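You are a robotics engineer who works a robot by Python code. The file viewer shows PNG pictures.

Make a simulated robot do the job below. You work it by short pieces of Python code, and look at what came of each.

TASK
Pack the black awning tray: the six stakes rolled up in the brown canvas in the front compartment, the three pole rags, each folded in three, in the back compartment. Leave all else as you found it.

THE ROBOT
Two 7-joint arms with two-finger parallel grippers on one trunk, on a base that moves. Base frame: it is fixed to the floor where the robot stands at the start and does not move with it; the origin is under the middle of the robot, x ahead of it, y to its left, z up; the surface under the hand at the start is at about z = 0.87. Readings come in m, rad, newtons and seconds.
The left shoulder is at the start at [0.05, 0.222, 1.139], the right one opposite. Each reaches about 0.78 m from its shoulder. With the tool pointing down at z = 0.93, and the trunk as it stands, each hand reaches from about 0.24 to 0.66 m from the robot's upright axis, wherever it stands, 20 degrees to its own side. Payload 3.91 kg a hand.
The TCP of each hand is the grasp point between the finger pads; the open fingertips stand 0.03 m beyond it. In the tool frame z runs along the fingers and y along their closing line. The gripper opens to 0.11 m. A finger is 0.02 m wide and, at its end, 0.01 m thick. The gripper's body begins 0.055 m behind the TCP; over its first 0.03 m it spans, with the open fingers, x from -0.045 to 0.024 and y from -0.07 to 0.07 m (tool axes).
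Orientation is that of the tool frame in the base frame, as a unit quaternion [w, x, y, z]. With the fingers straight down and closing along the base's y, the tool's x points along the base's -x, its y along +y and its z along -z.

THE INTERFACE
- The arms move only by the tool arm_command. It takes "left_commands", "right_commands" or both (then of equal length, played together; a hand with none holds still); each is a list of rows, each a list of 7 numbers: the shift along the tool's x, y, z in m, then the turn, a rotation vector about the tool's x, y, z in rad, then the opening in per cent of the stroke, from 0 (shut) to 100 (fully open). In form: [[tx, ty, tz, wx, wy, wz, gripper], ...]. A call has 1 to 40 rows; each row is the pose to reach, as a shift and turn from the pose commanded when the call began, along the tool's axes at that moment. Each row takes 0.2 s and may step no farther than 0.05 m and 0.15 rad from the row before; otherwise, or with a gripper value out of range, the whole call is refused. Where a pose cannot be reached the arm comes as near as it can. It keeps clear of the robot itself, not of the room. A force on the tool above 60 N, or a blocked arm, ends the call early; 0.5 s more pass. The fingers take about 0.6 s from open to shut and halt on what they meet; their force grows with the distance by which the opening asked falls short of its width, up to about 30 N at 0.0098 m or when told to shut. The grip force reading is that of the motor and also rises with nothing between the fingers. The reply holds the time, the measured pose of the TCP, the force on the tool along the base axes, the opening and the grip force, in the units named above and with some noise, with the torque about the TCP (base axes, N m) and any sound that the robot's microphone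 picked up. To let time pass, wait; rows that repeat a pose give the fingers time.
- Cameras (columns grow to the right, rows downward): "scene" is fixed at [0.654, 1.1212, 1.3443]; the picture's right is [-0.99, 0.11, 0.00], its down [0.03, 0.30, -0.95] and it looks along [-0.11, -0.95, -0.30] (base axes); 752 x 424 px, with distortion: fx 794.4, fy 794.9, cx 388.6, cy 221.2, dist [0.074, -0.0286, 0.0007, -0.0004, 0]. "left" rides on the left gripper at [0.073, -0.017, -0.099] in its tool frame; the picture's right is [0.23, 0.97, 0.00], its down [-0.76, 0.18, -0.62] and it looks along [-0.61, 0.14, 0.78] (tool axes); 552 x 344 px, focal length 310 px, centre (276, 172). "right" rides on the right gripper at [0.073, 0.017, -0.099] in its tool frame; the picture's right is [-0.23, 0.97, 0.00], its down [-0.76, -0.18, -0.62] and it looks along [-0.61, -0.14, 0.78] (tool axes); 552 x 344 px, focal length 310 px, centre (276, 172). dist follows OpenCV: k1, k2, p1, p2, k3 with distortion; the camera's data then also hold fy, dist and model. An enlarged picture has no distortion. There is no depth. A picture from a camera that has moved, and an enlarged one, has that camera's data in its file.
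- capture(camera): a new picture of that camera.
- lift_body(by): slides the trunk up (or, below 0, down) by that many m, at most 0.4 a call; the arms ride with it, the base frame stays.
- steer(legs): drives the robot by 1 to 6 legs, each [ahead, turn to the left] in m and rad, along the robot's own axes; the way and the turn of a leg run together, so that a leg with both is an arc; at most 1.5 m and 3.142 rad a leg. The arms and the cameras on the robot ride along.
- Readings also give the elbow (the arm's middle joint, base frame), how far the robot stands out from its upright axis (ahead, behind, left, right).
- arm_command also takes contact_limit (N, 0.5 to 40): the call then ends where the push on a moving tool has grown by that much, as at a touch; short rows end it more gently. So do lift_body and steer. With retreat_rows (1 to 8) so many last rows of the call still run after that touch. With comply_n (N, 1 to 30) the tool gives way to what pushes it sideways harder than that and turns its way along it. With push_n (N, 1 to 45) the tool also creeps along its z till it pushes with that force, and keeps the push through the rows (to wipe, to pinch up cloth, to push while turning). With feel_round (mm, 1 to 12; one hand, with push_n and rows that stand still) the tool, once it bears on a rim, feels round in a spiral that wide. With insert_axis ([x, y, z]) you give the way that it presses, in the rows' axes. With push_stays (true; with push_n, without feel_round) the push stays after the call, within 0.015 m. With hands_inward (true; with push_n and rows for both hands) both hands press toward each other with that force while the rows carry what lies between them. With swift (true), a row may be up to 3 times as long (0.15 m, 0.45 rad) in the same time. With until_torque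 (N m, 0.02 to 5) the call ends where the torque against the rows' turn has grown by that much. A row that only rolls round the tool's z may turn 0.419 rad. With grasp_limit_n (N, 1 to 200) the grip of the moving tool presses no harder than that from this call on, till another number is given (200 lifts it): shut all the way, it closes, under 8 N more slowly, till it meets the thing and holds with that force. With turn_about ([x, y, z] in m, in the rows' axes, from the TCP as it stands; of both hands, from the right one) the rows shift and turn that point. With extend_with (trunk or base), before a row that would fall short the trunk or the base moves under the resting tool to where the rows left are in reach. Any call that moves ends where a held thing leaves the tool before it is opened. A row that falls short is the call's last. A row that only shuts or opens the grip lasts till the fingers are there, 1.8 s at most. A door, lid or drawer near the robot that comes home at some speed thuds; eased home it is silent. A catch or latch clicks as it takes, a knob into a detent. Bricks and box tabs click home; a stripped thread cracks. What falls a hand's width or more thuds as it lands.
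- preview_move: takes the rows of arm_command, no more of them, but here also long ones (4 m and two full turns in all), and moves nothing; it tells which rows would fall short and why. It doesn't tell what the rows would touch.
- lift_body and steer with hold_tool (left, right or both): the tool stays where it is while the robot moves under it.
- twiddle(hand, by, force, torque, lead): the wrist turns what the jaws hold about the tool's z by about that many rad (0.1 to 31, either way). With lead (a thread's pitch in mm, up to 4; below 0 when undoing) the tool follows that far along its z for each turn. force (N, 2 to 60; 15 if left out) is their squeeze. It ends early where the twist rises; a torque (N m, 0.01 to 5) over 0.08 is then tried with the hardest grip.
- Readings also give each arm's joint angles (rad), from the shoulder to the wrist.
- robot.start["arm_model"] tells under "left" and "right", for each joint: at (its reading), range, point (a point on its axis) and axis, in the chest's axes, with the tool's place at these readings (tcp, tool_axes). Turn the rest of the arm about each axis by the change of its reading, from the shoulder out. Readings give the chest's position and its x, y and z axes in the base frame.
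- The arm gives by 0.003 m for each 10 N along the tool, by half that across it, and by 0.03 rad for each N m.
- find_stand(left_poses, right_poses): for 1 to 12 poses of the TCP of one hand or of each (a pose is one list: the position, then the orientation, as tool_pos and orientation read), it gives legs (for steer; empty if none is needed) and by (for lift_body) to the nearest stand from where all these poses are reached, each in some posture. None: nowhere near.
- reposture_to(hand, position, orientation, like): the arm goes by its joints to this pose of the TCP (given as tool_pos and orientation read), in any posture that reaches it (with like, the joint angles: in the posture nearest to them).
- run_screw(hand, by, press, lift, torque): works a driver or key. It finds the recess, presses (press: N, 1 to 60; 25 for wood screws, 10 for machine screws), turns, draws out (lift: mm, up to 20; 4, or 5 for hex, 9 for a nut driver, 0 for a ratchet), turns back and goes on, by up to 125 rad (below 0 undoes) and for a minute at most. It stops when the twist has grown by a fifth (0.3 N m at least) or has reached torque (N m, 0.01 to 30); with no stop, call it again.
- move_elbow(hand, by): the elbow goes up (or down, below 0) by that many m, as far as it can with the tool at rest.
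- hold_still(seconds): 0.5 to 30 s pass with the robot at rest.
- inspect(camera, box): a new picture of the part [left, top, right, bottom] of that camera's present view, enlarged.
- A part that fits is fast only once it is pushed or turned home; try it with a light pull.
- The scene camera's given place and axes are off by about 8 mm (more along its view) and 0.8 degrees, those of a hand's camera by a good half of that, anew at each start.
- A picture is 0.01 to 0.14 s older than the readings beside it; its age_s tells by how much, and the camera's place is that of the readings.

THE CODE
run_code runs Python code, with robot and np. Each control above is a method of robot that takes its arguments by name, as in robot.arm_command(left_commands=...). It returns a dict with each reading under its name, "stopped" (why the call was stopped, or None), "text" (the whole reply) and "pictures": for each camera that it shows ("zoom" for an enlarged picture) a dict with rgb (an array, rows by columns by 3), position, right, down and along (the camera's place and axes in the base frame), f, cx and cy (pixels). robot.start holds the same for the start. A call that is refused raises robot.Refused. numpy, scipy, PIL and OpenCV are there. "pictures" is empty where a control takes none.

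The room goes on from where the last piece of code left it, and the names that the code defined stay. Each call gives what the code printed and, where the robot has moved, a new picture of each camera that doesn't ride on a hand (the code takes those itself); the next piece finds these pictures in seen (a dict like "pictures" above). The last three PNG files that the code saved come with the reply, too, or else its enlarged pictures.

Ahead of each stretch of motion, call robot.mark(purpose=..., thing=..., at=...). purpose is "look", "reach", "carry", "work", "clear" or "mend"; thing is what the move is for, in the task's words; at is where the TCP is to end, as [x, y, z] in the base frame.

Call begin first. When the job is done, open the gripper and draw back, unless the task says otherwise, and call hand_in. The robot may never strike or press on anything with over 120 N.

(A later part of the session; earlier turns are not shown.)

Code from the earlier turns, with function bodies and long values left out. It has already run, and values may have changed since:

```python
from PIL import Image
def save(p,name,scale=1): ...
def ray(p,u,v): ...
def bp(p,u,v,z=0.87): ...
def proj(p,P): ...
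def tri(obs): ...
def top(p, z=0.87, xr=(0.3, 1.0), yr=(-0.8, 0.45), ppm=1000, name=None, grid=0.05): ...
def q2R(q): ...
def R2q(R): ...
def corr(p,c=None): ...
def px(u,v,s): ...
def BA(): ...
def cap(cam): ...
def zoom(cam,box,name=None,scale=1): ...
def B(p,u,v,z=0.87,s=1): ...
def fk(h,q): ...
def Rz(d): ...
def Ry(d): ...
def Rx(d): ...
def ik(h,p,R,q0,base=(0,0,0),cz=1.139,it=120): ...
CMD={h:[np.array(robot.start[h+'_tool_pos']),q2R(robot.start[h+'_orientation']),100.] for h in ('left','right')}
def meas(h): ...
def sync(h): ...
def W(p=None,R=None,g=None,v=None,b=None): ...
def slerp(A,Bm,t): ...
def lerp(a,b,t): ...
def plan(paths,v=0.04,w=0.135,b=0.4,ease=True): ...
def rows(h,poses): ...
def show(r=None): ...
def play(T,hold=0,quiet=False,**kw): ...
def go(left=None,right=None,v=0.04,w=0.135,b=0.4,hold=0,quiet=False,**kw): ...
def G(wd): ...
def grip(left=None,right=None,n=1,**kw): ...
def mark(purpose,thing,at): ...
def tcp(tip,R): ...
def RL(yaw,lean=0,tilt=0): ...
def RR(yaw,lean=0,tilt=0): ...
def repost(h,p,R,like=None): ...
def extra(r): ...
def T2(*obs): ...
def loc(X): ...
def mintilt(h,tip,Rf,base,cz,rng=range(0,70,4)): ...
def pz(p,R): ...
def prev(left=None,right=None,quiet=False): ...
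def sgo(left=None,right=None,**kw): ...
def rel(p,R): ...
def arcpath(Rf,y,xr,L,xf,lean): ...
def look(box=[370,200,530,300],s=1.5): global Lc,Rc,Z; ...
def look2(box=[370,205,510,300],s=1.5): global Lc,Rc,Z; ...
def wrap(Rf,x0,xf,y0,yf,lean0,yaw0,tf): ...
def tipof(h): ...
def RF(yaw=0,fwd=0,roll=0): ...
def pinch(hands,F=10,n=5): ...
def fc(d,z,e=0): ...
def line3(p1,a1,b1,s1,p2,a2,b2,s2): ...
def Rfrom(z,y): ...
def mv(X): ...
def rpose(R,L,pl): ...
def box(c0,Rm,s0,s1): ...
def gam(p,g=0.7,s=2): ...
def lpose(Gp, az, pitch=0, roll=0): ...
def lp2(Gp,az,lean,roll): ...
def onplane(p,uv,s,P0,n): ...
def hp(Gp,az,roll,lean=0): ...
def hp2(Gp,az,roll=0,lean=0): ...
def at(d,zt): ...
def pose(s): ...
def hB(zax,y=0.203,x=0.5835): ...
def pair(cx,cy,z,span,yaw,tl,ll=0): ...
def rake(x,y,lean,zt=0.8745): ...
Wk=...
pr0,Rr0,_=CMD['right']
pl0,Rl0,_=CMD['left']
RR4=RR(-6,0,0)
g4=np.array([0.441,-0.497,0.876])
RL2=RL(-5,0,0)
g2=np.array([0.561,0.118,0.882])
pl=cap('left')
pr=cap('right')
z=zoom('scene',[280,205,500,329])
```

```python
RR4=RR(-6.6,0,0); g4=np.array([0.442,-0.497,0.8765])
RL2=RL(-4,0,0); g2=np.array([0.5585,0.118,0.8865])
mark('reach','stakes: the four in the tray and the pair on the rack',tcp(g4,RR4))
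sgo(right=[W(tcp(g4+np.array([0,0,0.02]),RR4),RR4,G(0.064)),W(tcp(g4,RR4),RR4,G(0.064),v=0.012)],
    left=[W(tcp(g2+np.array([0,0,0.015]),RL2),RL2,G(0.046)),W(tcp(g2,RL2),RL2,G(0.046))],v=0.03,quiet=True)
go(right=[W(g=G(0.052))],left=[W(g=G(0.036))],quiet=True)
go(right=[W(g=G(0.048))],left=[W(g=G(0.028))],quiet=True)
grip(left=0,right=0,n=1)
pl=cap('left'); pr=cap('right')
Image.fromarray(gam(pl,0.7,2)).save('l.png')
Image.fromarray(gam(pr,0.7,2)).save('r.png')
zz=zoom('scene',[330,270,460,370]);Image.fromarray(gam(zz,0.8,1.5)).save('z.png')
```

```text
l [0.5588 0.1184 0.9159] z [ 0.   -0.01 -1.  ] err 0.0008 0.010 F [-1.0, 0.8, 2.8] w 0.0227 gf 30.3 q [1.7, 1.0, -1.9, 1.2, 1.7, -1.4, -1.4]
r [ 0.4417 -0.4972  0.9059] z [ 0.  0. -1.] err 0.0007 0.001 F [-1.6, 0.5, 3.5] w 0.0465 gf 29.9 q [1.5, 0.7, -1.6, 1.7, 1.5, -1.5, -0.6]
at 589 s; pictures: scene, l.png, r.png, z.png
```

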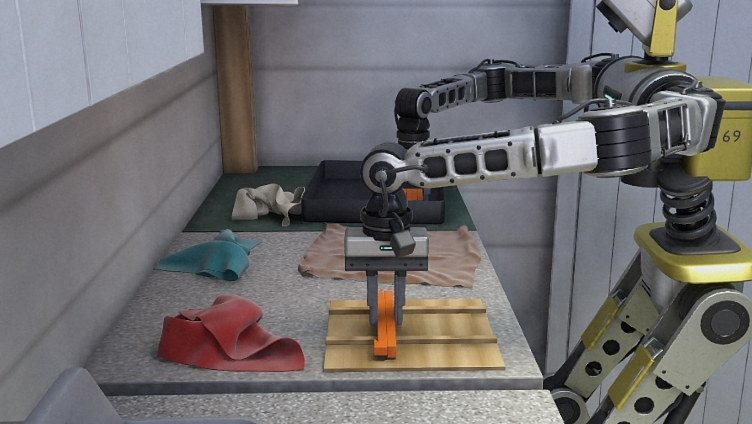

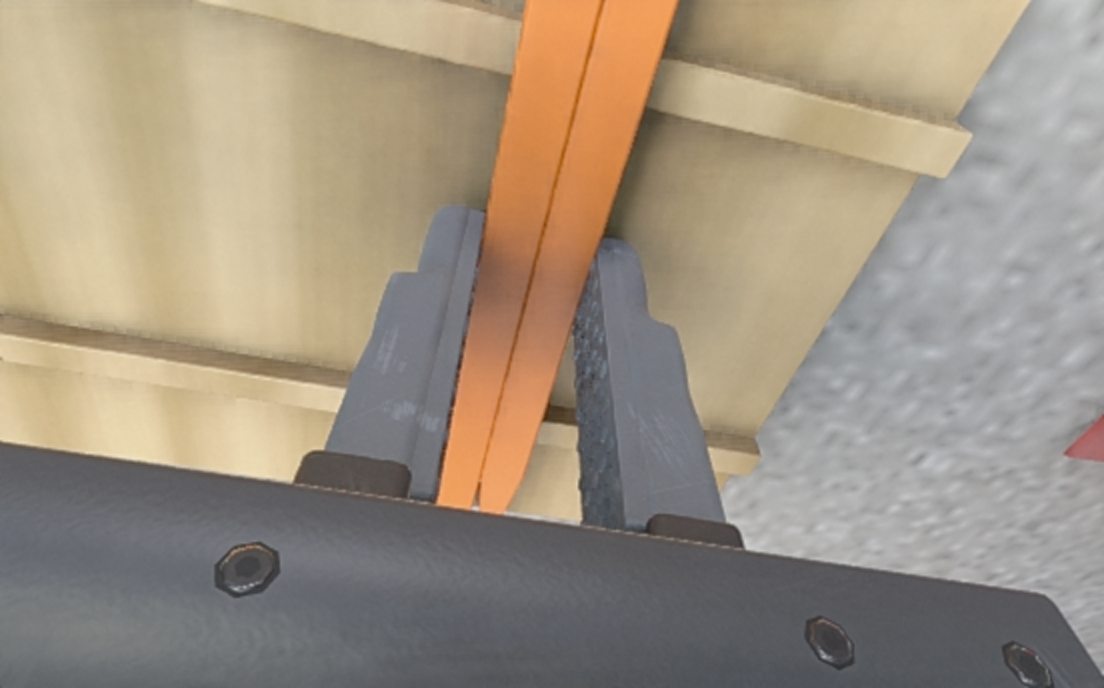

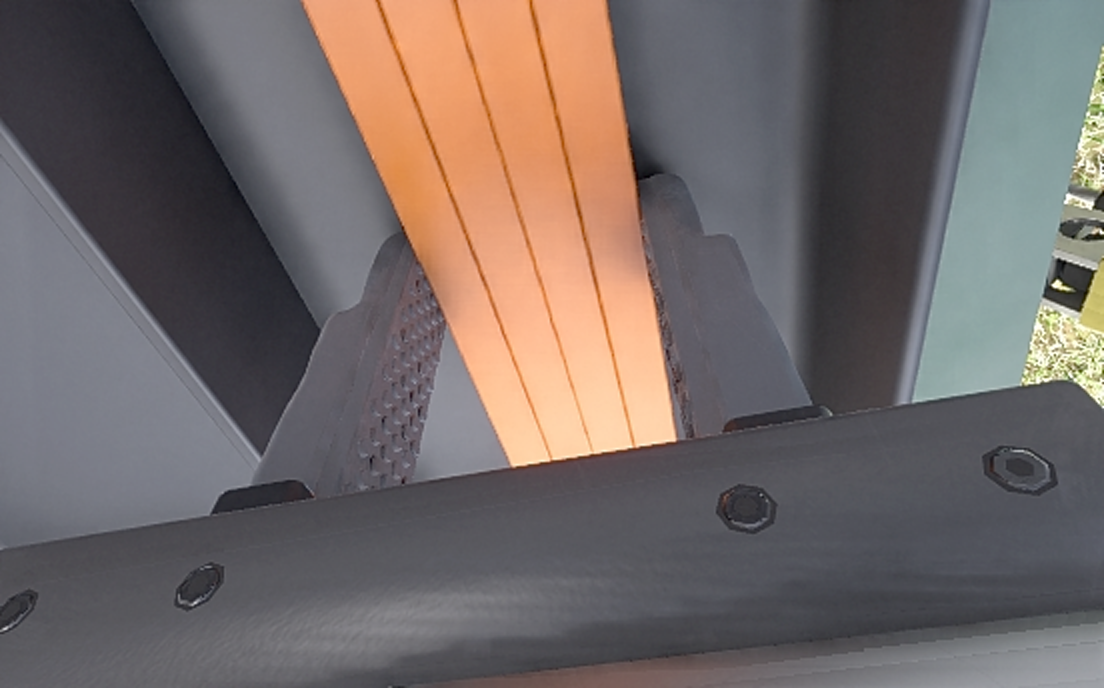

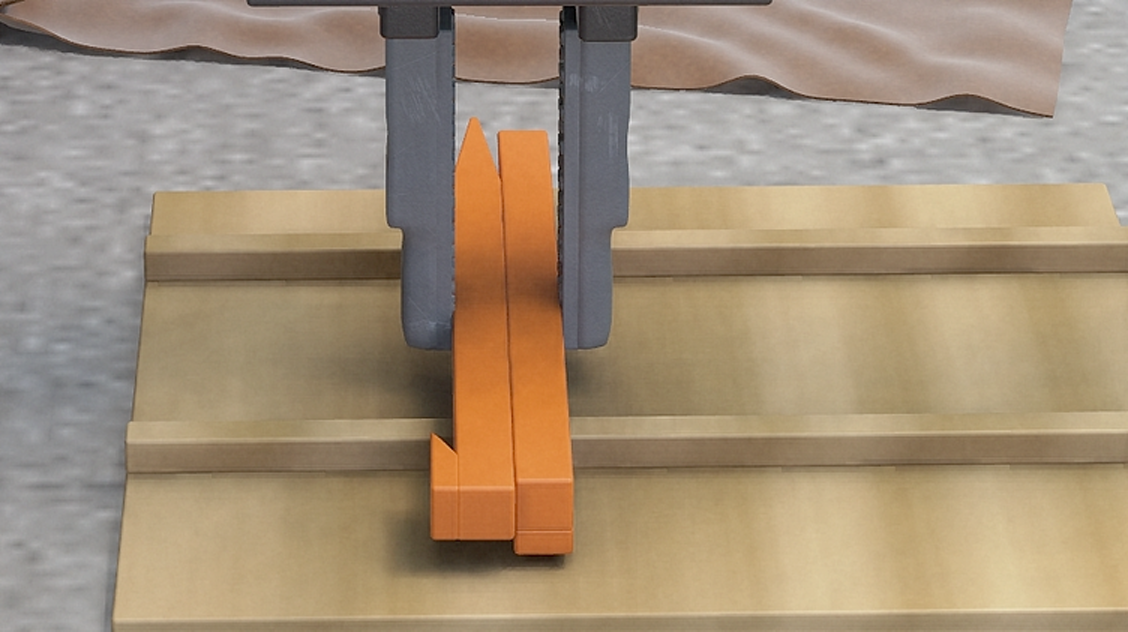

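```python
YB=-2.5; BC=np.array([0.484,-0.203,0])
eb=np.array([-np.sin(np.radians(YB)),np.cos(np.radians(YB)),0]); nb=np.array([eb[1],-eb[0],0])
RRp=RR(YB,0,0); RLp=RL(YB,0,0)
d4=BC-0.0075*eb+np.array([0,0,0.8755])
mark('carry','stakes: four onto the brown canvas',tcp(d4,RRp))
sgo(right=[W(tcp(g4+np.array([-0.001,-0.008,0.025]),RR4),RR4,0,v=0.02),W(tcp(g4+np.array([0.0,-0.005,0.08]),RR4),RR4,0),W(tcp(d4+np.array([-0.003,-0.02,0.075]),RRp),RRp,0),W(tcp(d4+np.array([0,0,0.015]),RRp),RRp,0),W(tcp(d4,RRp),RRp,0,v=0.008)],
    left=[W(tcp(g2+np.array([0,0,0.01]),RL2),RL2,0),W(tcp(g2+np.array([0,0,0.04]),RL2),RL2,0),W(tcp(g2+np.array([-0.02,-0.03,0.05]),RL2),RL2,0),W(tcp(np.array([0.515,0.05,0.936]),RLp),RLp,0),W(None,None,0)],v=0.035,b=0.35,hold=1)
pr=cap('right')
Image.fromarray(gam(pr,0.7,2)).save('r.png')
z=zoom('scene',[280,205,500,329]);Image.fromarray(gam(z,0.7,1.5)).save('z.png')
```

```text
l [0.5149 0.0501 0.9655] z [ 0. -0. -1.] err 0.0005 0.006 F [-0.2, 0.9, 0.4] w 0.0227 gf 29.7 q [1.8, 1.1, -1.8, 1.5, 1.7, -1.5, -1.1]
r [ 0.4838 -0.2105  0.9042] z [ 0. -0. -1.] err 0.0013 0.004 F [-1.5, -0.1, 1.6] w 0.0465 gf 30.1 q [1.5, -0.2, -1.6, 1.0, 1.5, -1.5, -0.5]
at 597 s; pictures: scene, r.png, z.png
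```

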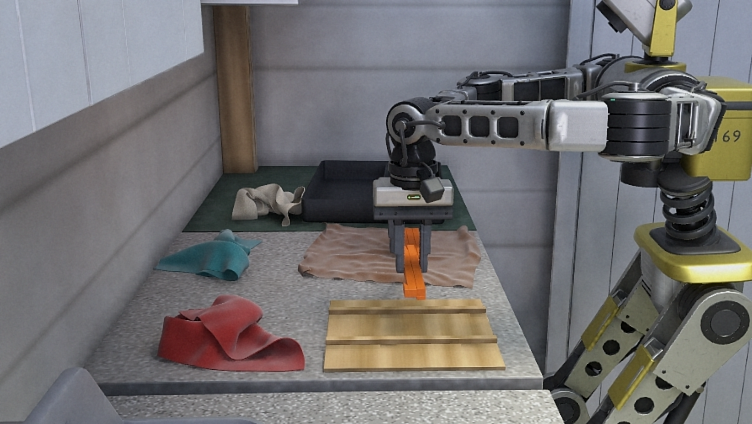

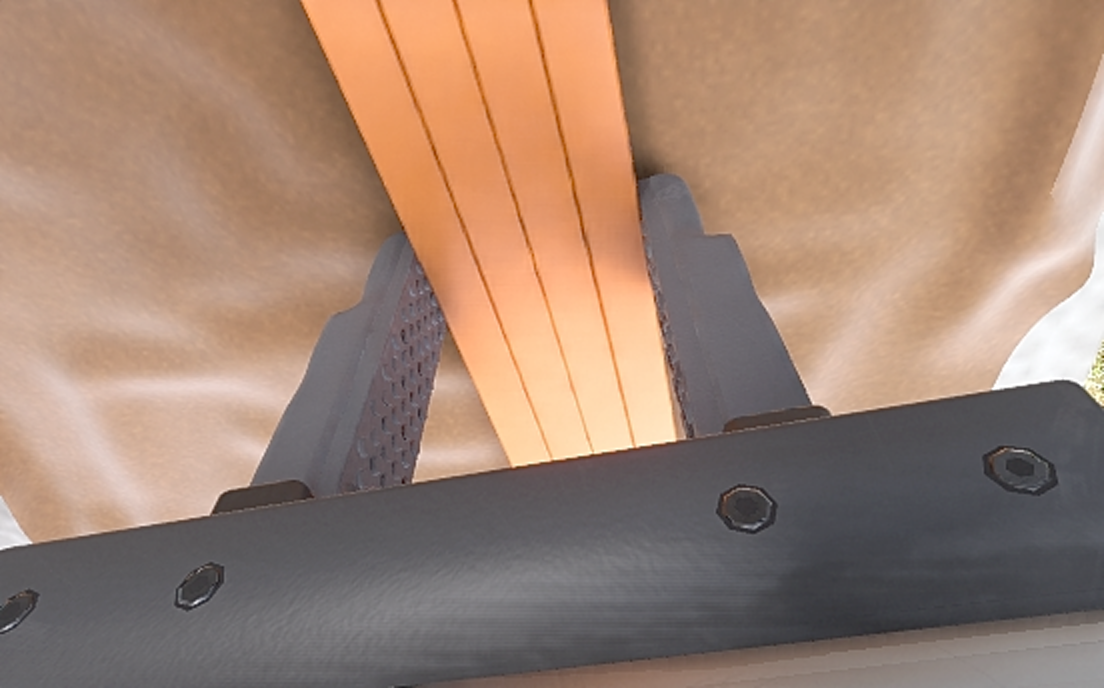

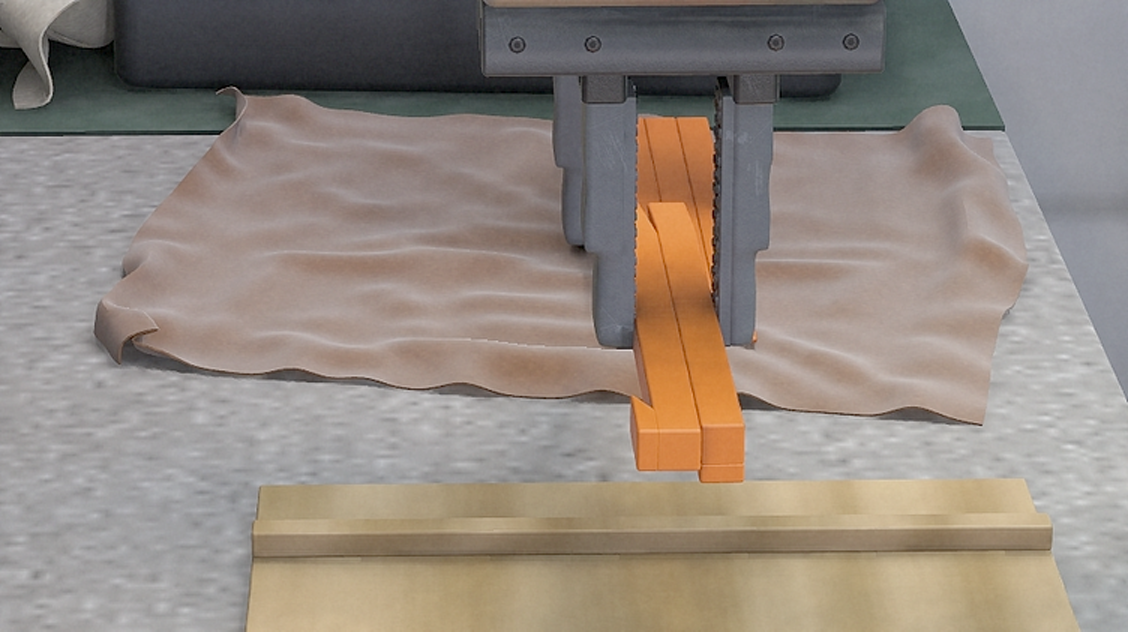

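```python
pr0,Rr0,_=CMD['right']; pl0,Rl0,_=CMD['left']
RRh=RR(-6,0,0); pRh=tcp(np.array([0.385,-0.325,0.935]),RRh)
d2=BC+0.0065*eb+np.array([0,0,0.8895])
mark('carry','stakes: the pair onto the four',tcp(d2,RLp))
sgo(right=[W(pr0,Rr0,G(0.056)),W(pr0+np.array([0,-0.003,0.045]),Rr0,G(0.058)),W(pRh,RRh,G(0.035)),W(pRh,RRh,G(0.035))],
    left=[W(pl0,Rl0,0),W(pl0+np.array([-0.002,-0.01,0]),Rl0,0),W(tcp(d2+np.array([0.004,0.07,0.04]),RLp),RLp,0),W(tcp(d2+np.array([0,0,0.016]),RLp),RLp,0)],v=0.035,b=0.35,hold=1)
pl=cap('left'); pr=cap('right')
Image.fromarray(gam(pl,0.7,2)).save('l.png')
Image.fromarray(gam(pr,0.7,2)).save('r.png')
z=zoom('scene',[360,215,480,283]);Image.fromarray(gam(z,0.7,1.5)).save('z.png')
```

```text
l [ 0.4837 -0.1966  0.9356] z [ 0. -0. -1.] err 0.0006 0.006 F [-0.8, 2.2, 0.0] w 0.0227 gf 29.7 q [1.7, 0.5, -1.8, 1.6, 1.7, -1.4, -0.5]
r [ 0.3851 -0.3242  0.9633] z [ 0. -0. -1.] err 0.0019 0.002 F [-0.9, -0.1, 0.9] w 0.0367 gf 0.1 q [1.6, 0.3, -1.5, 1.8, 1.6, -1.6, -0.1]
at 610 s; pictures: scene, l.png, r.png, z.png
```

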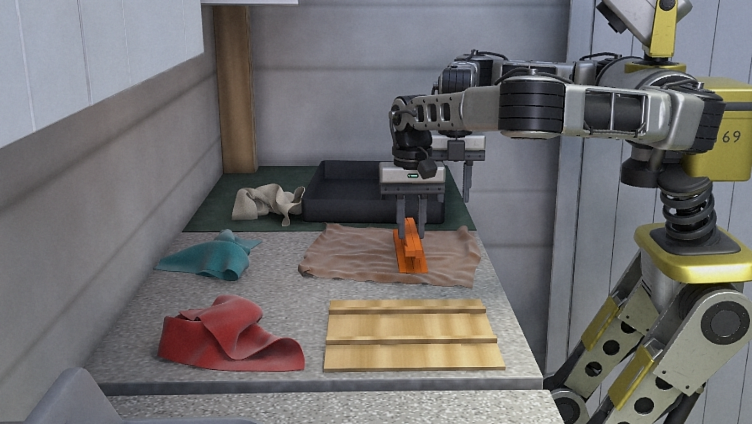

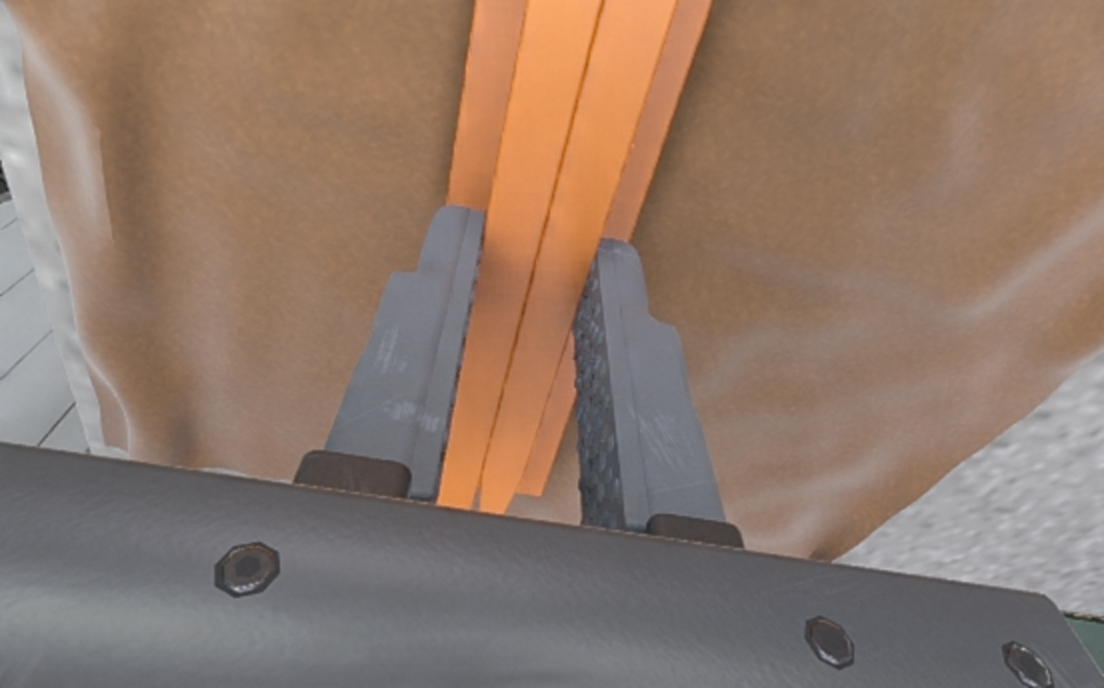

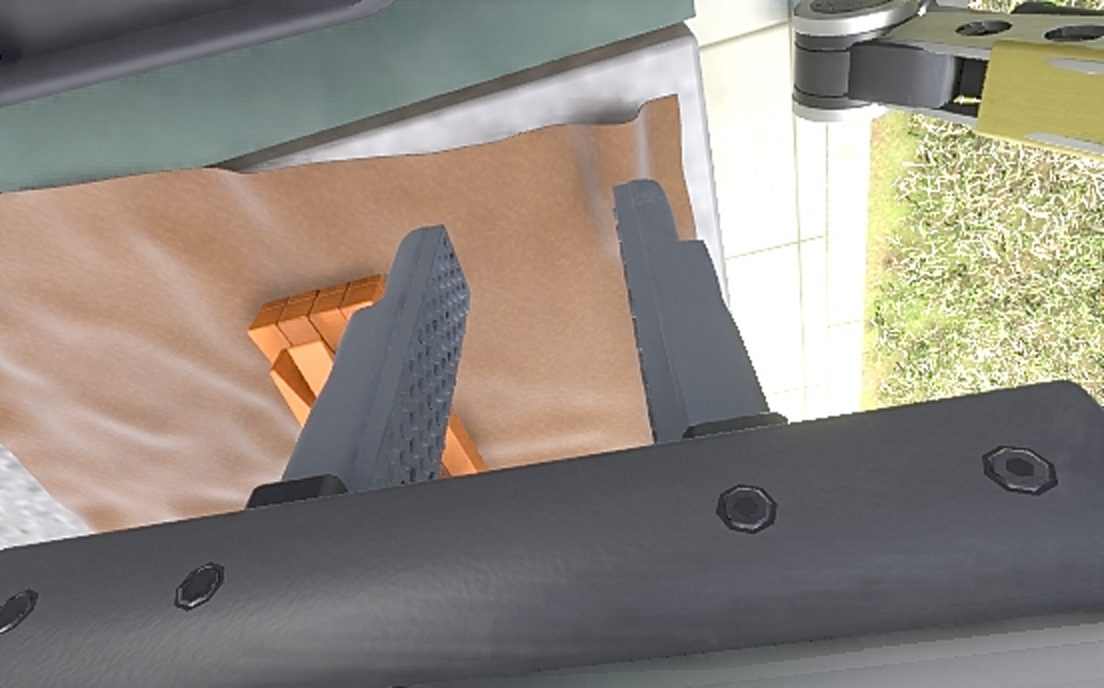

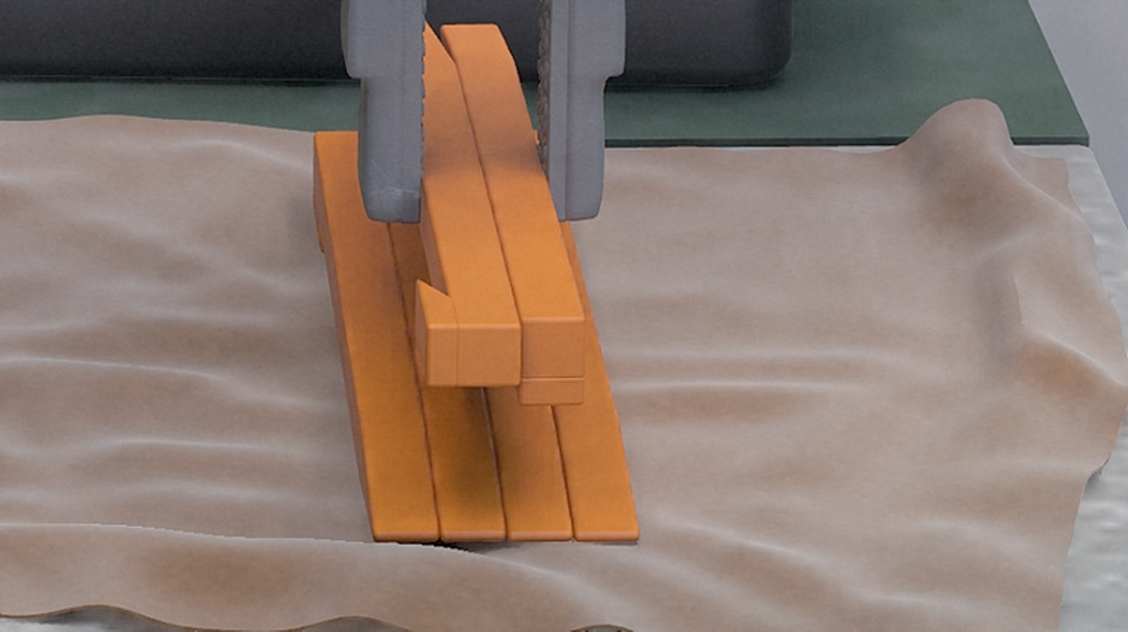

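```python
RLh=RL(-12,0,0); pLh=tcp(np.array([0.40,-0.075,0.925]),RLh)
p2=tcp(d2,RLp)
sgo(left=[W(p2,RLp,0)],v=0.008,hold=1)
mark('reach','brown canvas: its near hem',pLh)
sgo(left=[W(p2,RLp,G(0.031)),W(p2+np.array([0,0.002,0.03]),RLp,G(0.032)),W(pLh,RLh,G(0.032))],v=0.035,b=0.3)
pl=cap('left'); pr=cap('right')
Image.fromarray(gam(pl,0.7,2)).save('l.png')
Image.fromarray(gam(pr,0.7,2)).save('r.png')
z=zoom('scene',[360,215,500,294]);Image.fromarray(gam(z,0.7,1.5)).save('z.png')
```

```text
l [ 0.4837 -0.1965  0.9197] z [ 0. -0. -1.] err 0.0006 0.006 F [-1.9, 0.4, 1.1] w 0.0227 gf 30.6 q [1.7, 0.5, -1.8, 1.6, 1.7, -1.4, -0.5]
r [ 0.3851 -0.3247  0.9638] z [ 0. -0. -1.] err 0.0012 0.002 F [-0.3, 0.1, 0.4] w 0.0367 gf 0.1 q [1.6, 0.3, -1.5, 1.8, 1.6, -1.6, -0.1]
l [ 0.3998 -0.0748  0.9551] z [-0.   -0.01 -1.  ] err 0.0003 0.008 F [-1.0, -1.0, 1.4] w 0.0318 gf 0.0 q [1.8, 1.0, -1.8, 2.1, 1.7, -1.5, -0.6]
r [ 0.3851 -0.3247  0.9637] z [ 0. -0. -1.] err 0.0013 0.003 F [0.4, -1.4, 0.6] w 0.0367 gf 0.0 q [1.6, 0.3, -1.5, 1.8, 1.6, -1.6, -0.1]
at 621 s; pictures: scene, l.png, r.png, z.png
```

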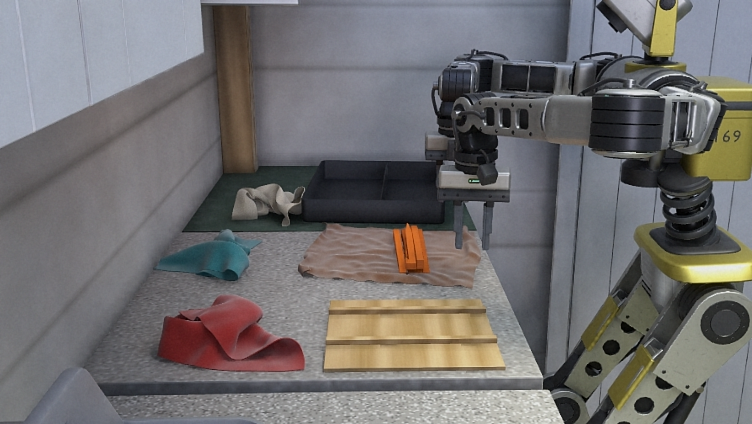

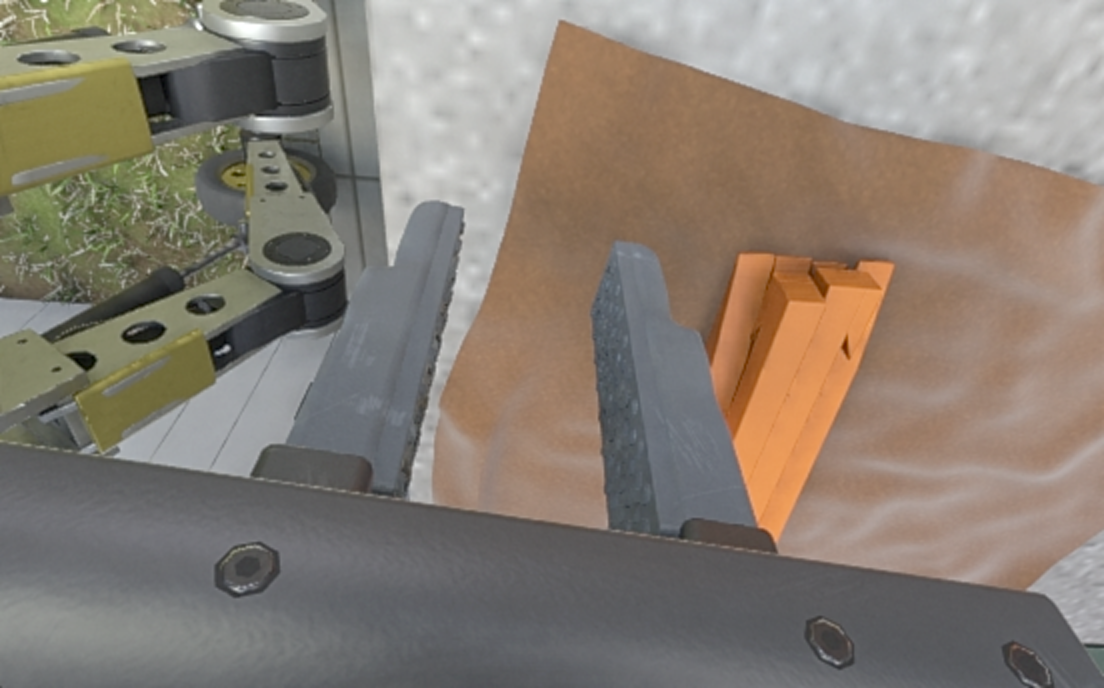

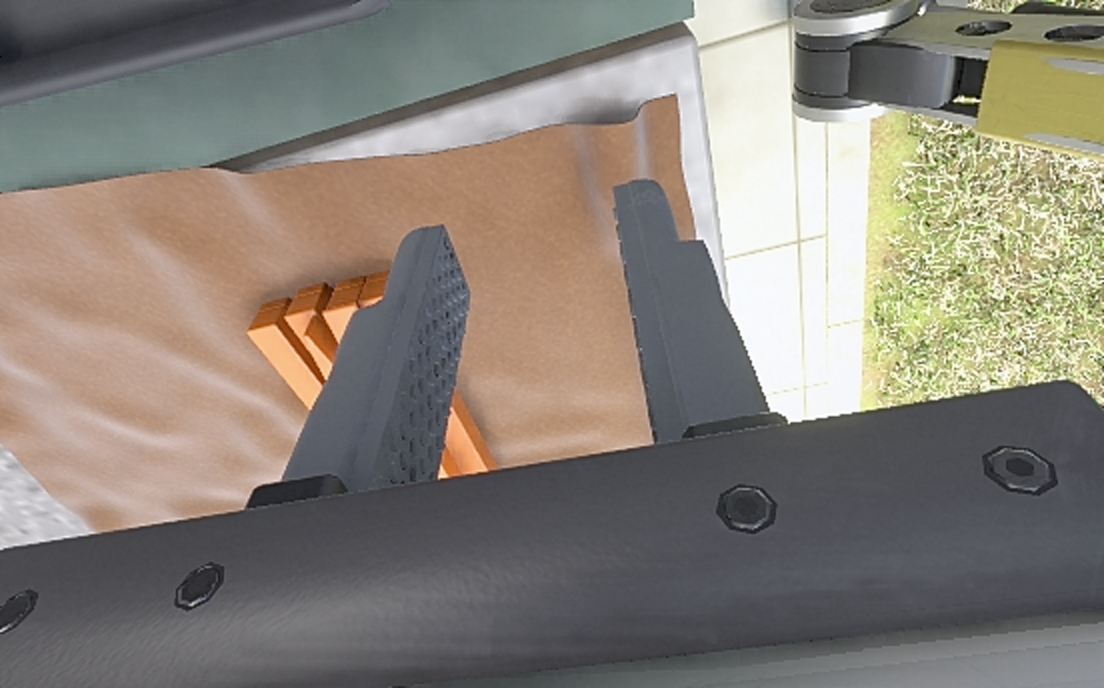

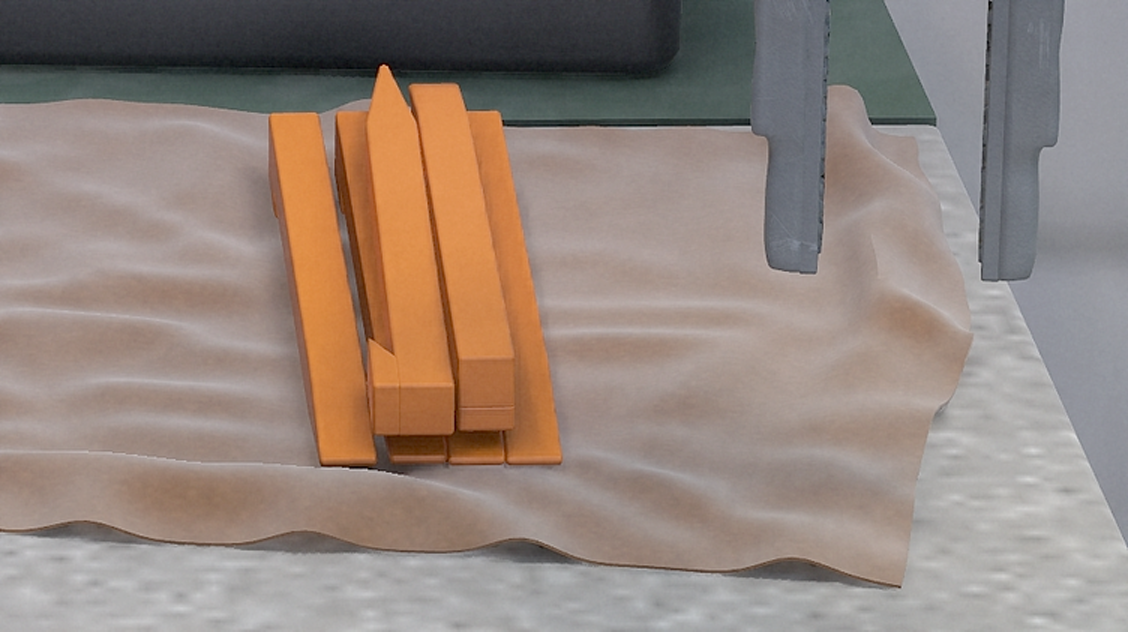

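```python
for uv,zz_ in [((560,20),0.872),((528,140),0.872),((497,260),0.872),((440,400),0.876),((740,254),0.878),((893,262),0.878),((785,305),0.899),((878,290),0.897)]: print('L',uv,B(pl,*uv,zz_,2))
for uv,zz_ in [((677,95),0.872),((684,180),0.872),((691,238),0.872),((640,115),0.885),((248,328),0.889),((262,305),0.873),((387,272),0.873),((497,466),0.886)]: print('R',uv,B(pr,*uv,zz_,2))
for uv,zz_ in [((270,114),0.889),((500,112),0.889),((320,463),0.879),((562,461),0.879),((918,138),0.872),((945,225),0.872)]: print('S',uv,B(z,*uv,zz_,1.5))
```

```text
L (560, 20) [ 0.4037 -0.0366  0.872 ]
L (528, 140) [ 0.3955 -0.0673  0.872 ]
L (497, 260) [ 0.3853 -0.1067  0.872 ]
L (440, 400) [ 0.362  -0.1655  0.876 ]
L (740, 254) [ 0.461  -0.0996  0.878 ]
L (893, 262) [ 0.5094 -0.1015  0.878 ]
L (785, 305) [ 0.4699 -0.1039  0.899 ]
L (878, 290) [ 0.4961 -0.0996  0.897 ]
R (677, 95) [ 0.3442 -0.3256  0.872 ]
R (684, 180) [ 0.3476 -0.2993  0.872 ]
R (691, 238) [ 0.3496 -0.2782  0.872 ]
R (640, 115) [ 0.356  -0.3282  0.885 ]
R (248, 328) [ 0.4999 -0.3037  0.889 ]
R (262, 305) [ 0.502  -0.3028  0.873 ]
R (387, 272) [ 0.4523 -0.3003  0.873 ]
R (497, 466) [ 0.4484 -0.2069  0.886 ]
S (270, 114) [ 0.5044 -0.2904  0.889 ]
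S (500, 112) [ 0.4506 -0.2872  0.889 ]
S (320, 463) [ 0.515 -0.089  0.879]
S (562, 461) [ 0.4657 -0.0857  0.879 ]
S (918, 138) [ 0.3458 -0.3106  0.872 ]
S (945, 225) [ 0.3525 -0.2463  0.872 ]
at 621 s; pictures: none, as the robot has not moved
```

```python
RLh=RL(-12,0,-1.2); RRh=RR(-6,0,-1.2)
gl=np.array([0.4035,-0.087,0.8735]); gr=np.array([0.3595,-0.305,0.8735])
mark('reach','brown canvas: its near hem',tcp(gl,RLh))
sgo(left=[W(tcp(gl+np.array([0,0,0.018]),RLh),RLh,G(0.031)),W(tcp(gl,RLh),RLh,G(0.031),v=0.012)],
    right=[W(tcp(gr+np.array([0,0,0.018]),RRh),RRh,G(0.031)),W(tcp(gr,RRh),RRh,G(0.031))],v=0.03,quiet=True)
pinch(['left','right'],F=9,n=4)
pl=cap('left'); pr=cap('right')
Image.fromarray(gam(pl,0.7,2)).save('l.png')
Image.fromarray(gam(pr,0.7,2)).save('r.png')
z=zoom('scene',[360,215,500,294]);Image.fromarray(gam(z,0.7,1.5)).save('z.png')
```

```text
l [ 0.4029 -0.0871  0.9006] z [ 0.03 -0.01 -1.  ] err 0.0062 0.009 F [-1.3, -1.7, 7.7] w 0.002 gf 30.2 q [1.7, 1.0, -1.9, 2.1, 1.5, -1.3, -0.6]
r [ 0.3591 -0.3044  0.9011] z [ 0.02 -0.   -1.  ] err 0.0080 0.003 F [-1.7, -2.7, 10.0] w 0.0022 gf 8.2 q [1.5, 0.3, -1.6, 1.9, 1.4, -1.5, -0.0]
at 628 s; pictures: scene, l.png, r.png, z.png
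```

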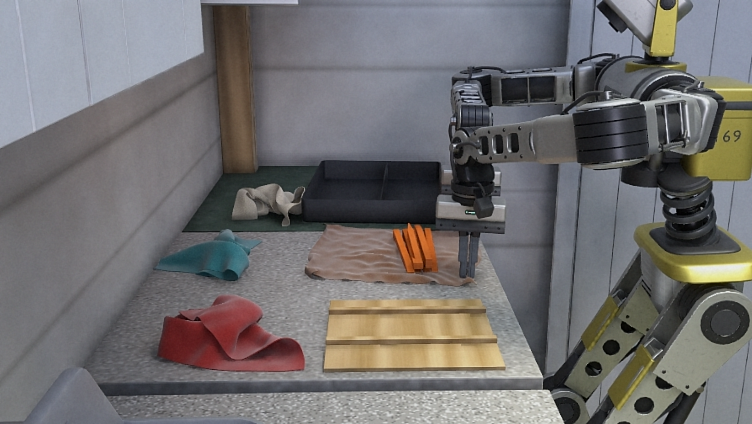

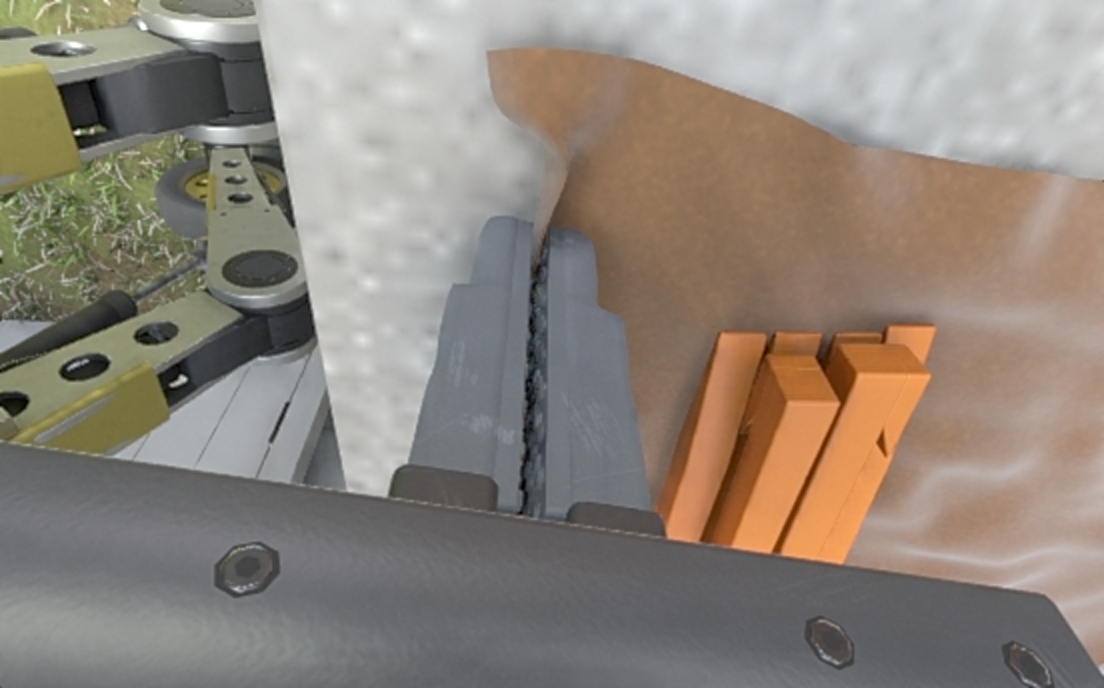

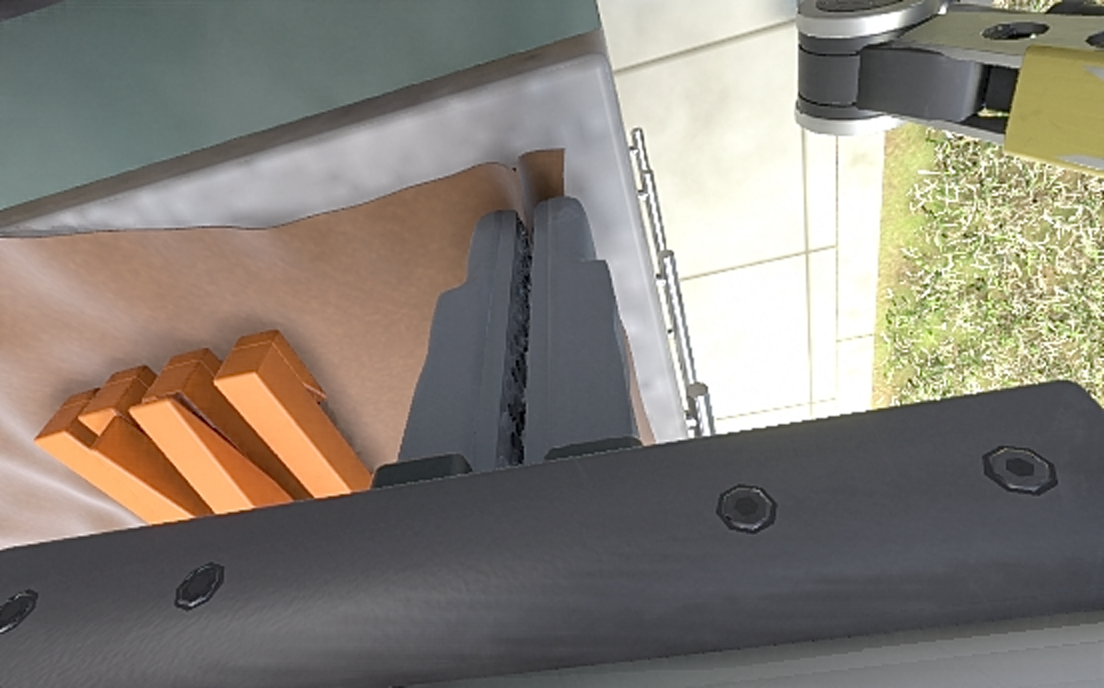

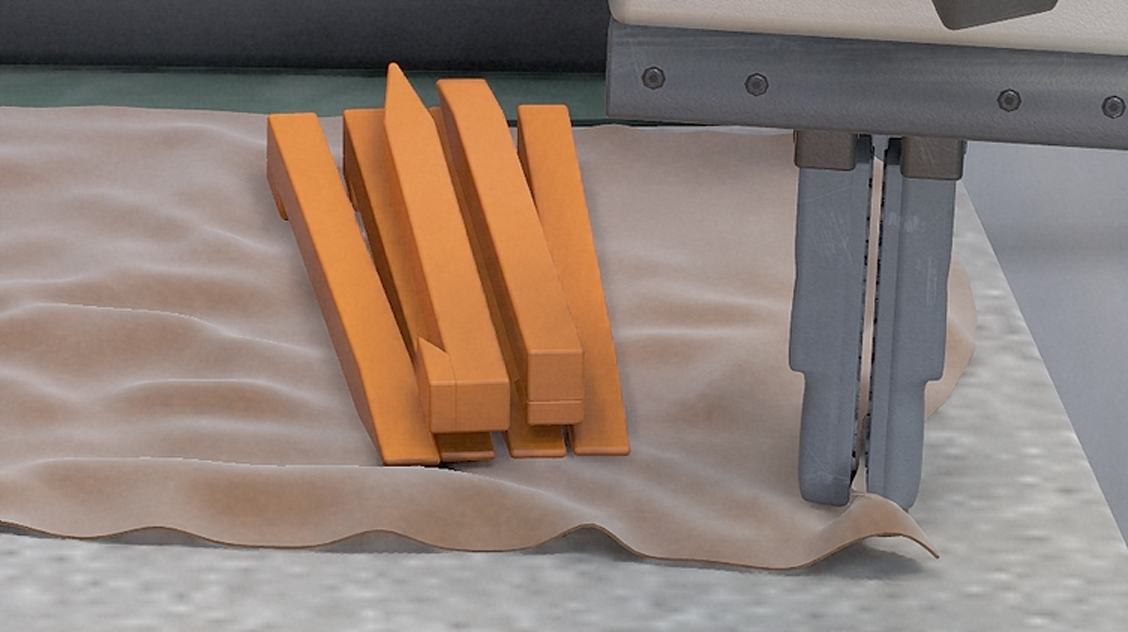

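```python
def WL(x,y,z,yaw,tl,g,**k): R=RL(yaw,k.pop('lean',0),tl); return W(tcp(np.array([x,y,z]),R),R,g,**k)
def WR(x,y,z,yaw,tl,g,**k): R=RR(yaw,k.pop('lean',0),tl); return W(tcp(np.array([x,y,z]),R),R,g,**k)
sync('left');sync('right')
Lw=[WL(0.412,-0.087,0.902,-9,0,0),WL(0.446,-0.088,0.917,-4,4,0),WL(0.481,-0.089,0.907,0,10,0)]
Rw=[WR(0.380,-0.304,0.922,-5,0,0),WR(0.440,-0.305,0.940,-2,4,0),WR(0.497,-0.306,0.906,0,8,0)]
mark('work','brown canvas: wrap the near flap over the stakes',Lw[-1]['p'])
sgo(Lw,Rw,v=0.02,quiet=True)
Lb=[WL(0.483,-0.089,0.907,0,10,G(0.016)),WL(0.505,-0.092,0.903,0,8,G(0.016)),WL(0.535,-0.095,0.893,0,4,G(0.016)),WL(0.545,-0.095,0.93,0,0,G(0.02))]
Rb=[WR(0.499,-0.306,0.905,0,8,G(0.016)),WR(0.52,-0.305,0.897,0,6,G(0.016)),WR(0.545,-0.303,0.884,0,0,G(0.016)),WR(0.555,-0.305,0.93,0,-4,G(0.02))]
sgo(Lb,Rb,v=0.018,b=0.25)
z=zoom('scene',[320,205,480,295]);Image.fromarray(gam(z,0.7,1.5)).save('z.png')
pl=cap('left'); pr=cap('right')
Image.fromarray(gam(pl,0.7,2)).save('l.png')
Image.fromarray(gam(pr,0.7,2)).save('r.png')
```

```text
l [ 0.5451 -0.0943  0.9565] z [-0.01 -0.   -1.  ] err 0.0036 0.006 F [-0.9, 2.3, -0.7] w 0.019 gf 0.0 q [1.8, 0.7, -1.8, 1.4, 1.7, -1.5, -0.8]
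r [ 0.5529 -0.3052  0.9554] z [ 0.07 -0.   -1.  ] err 0.0045 0.004 F [-0.6, 0.1, -1.0] w 0.0192 gf 0.0 q [1.6, -0.0, -1.6, 0.9, 1.5, -1.5, -0.8]
at 633 s; pictures: scene, z.png, l.png, r.png
```

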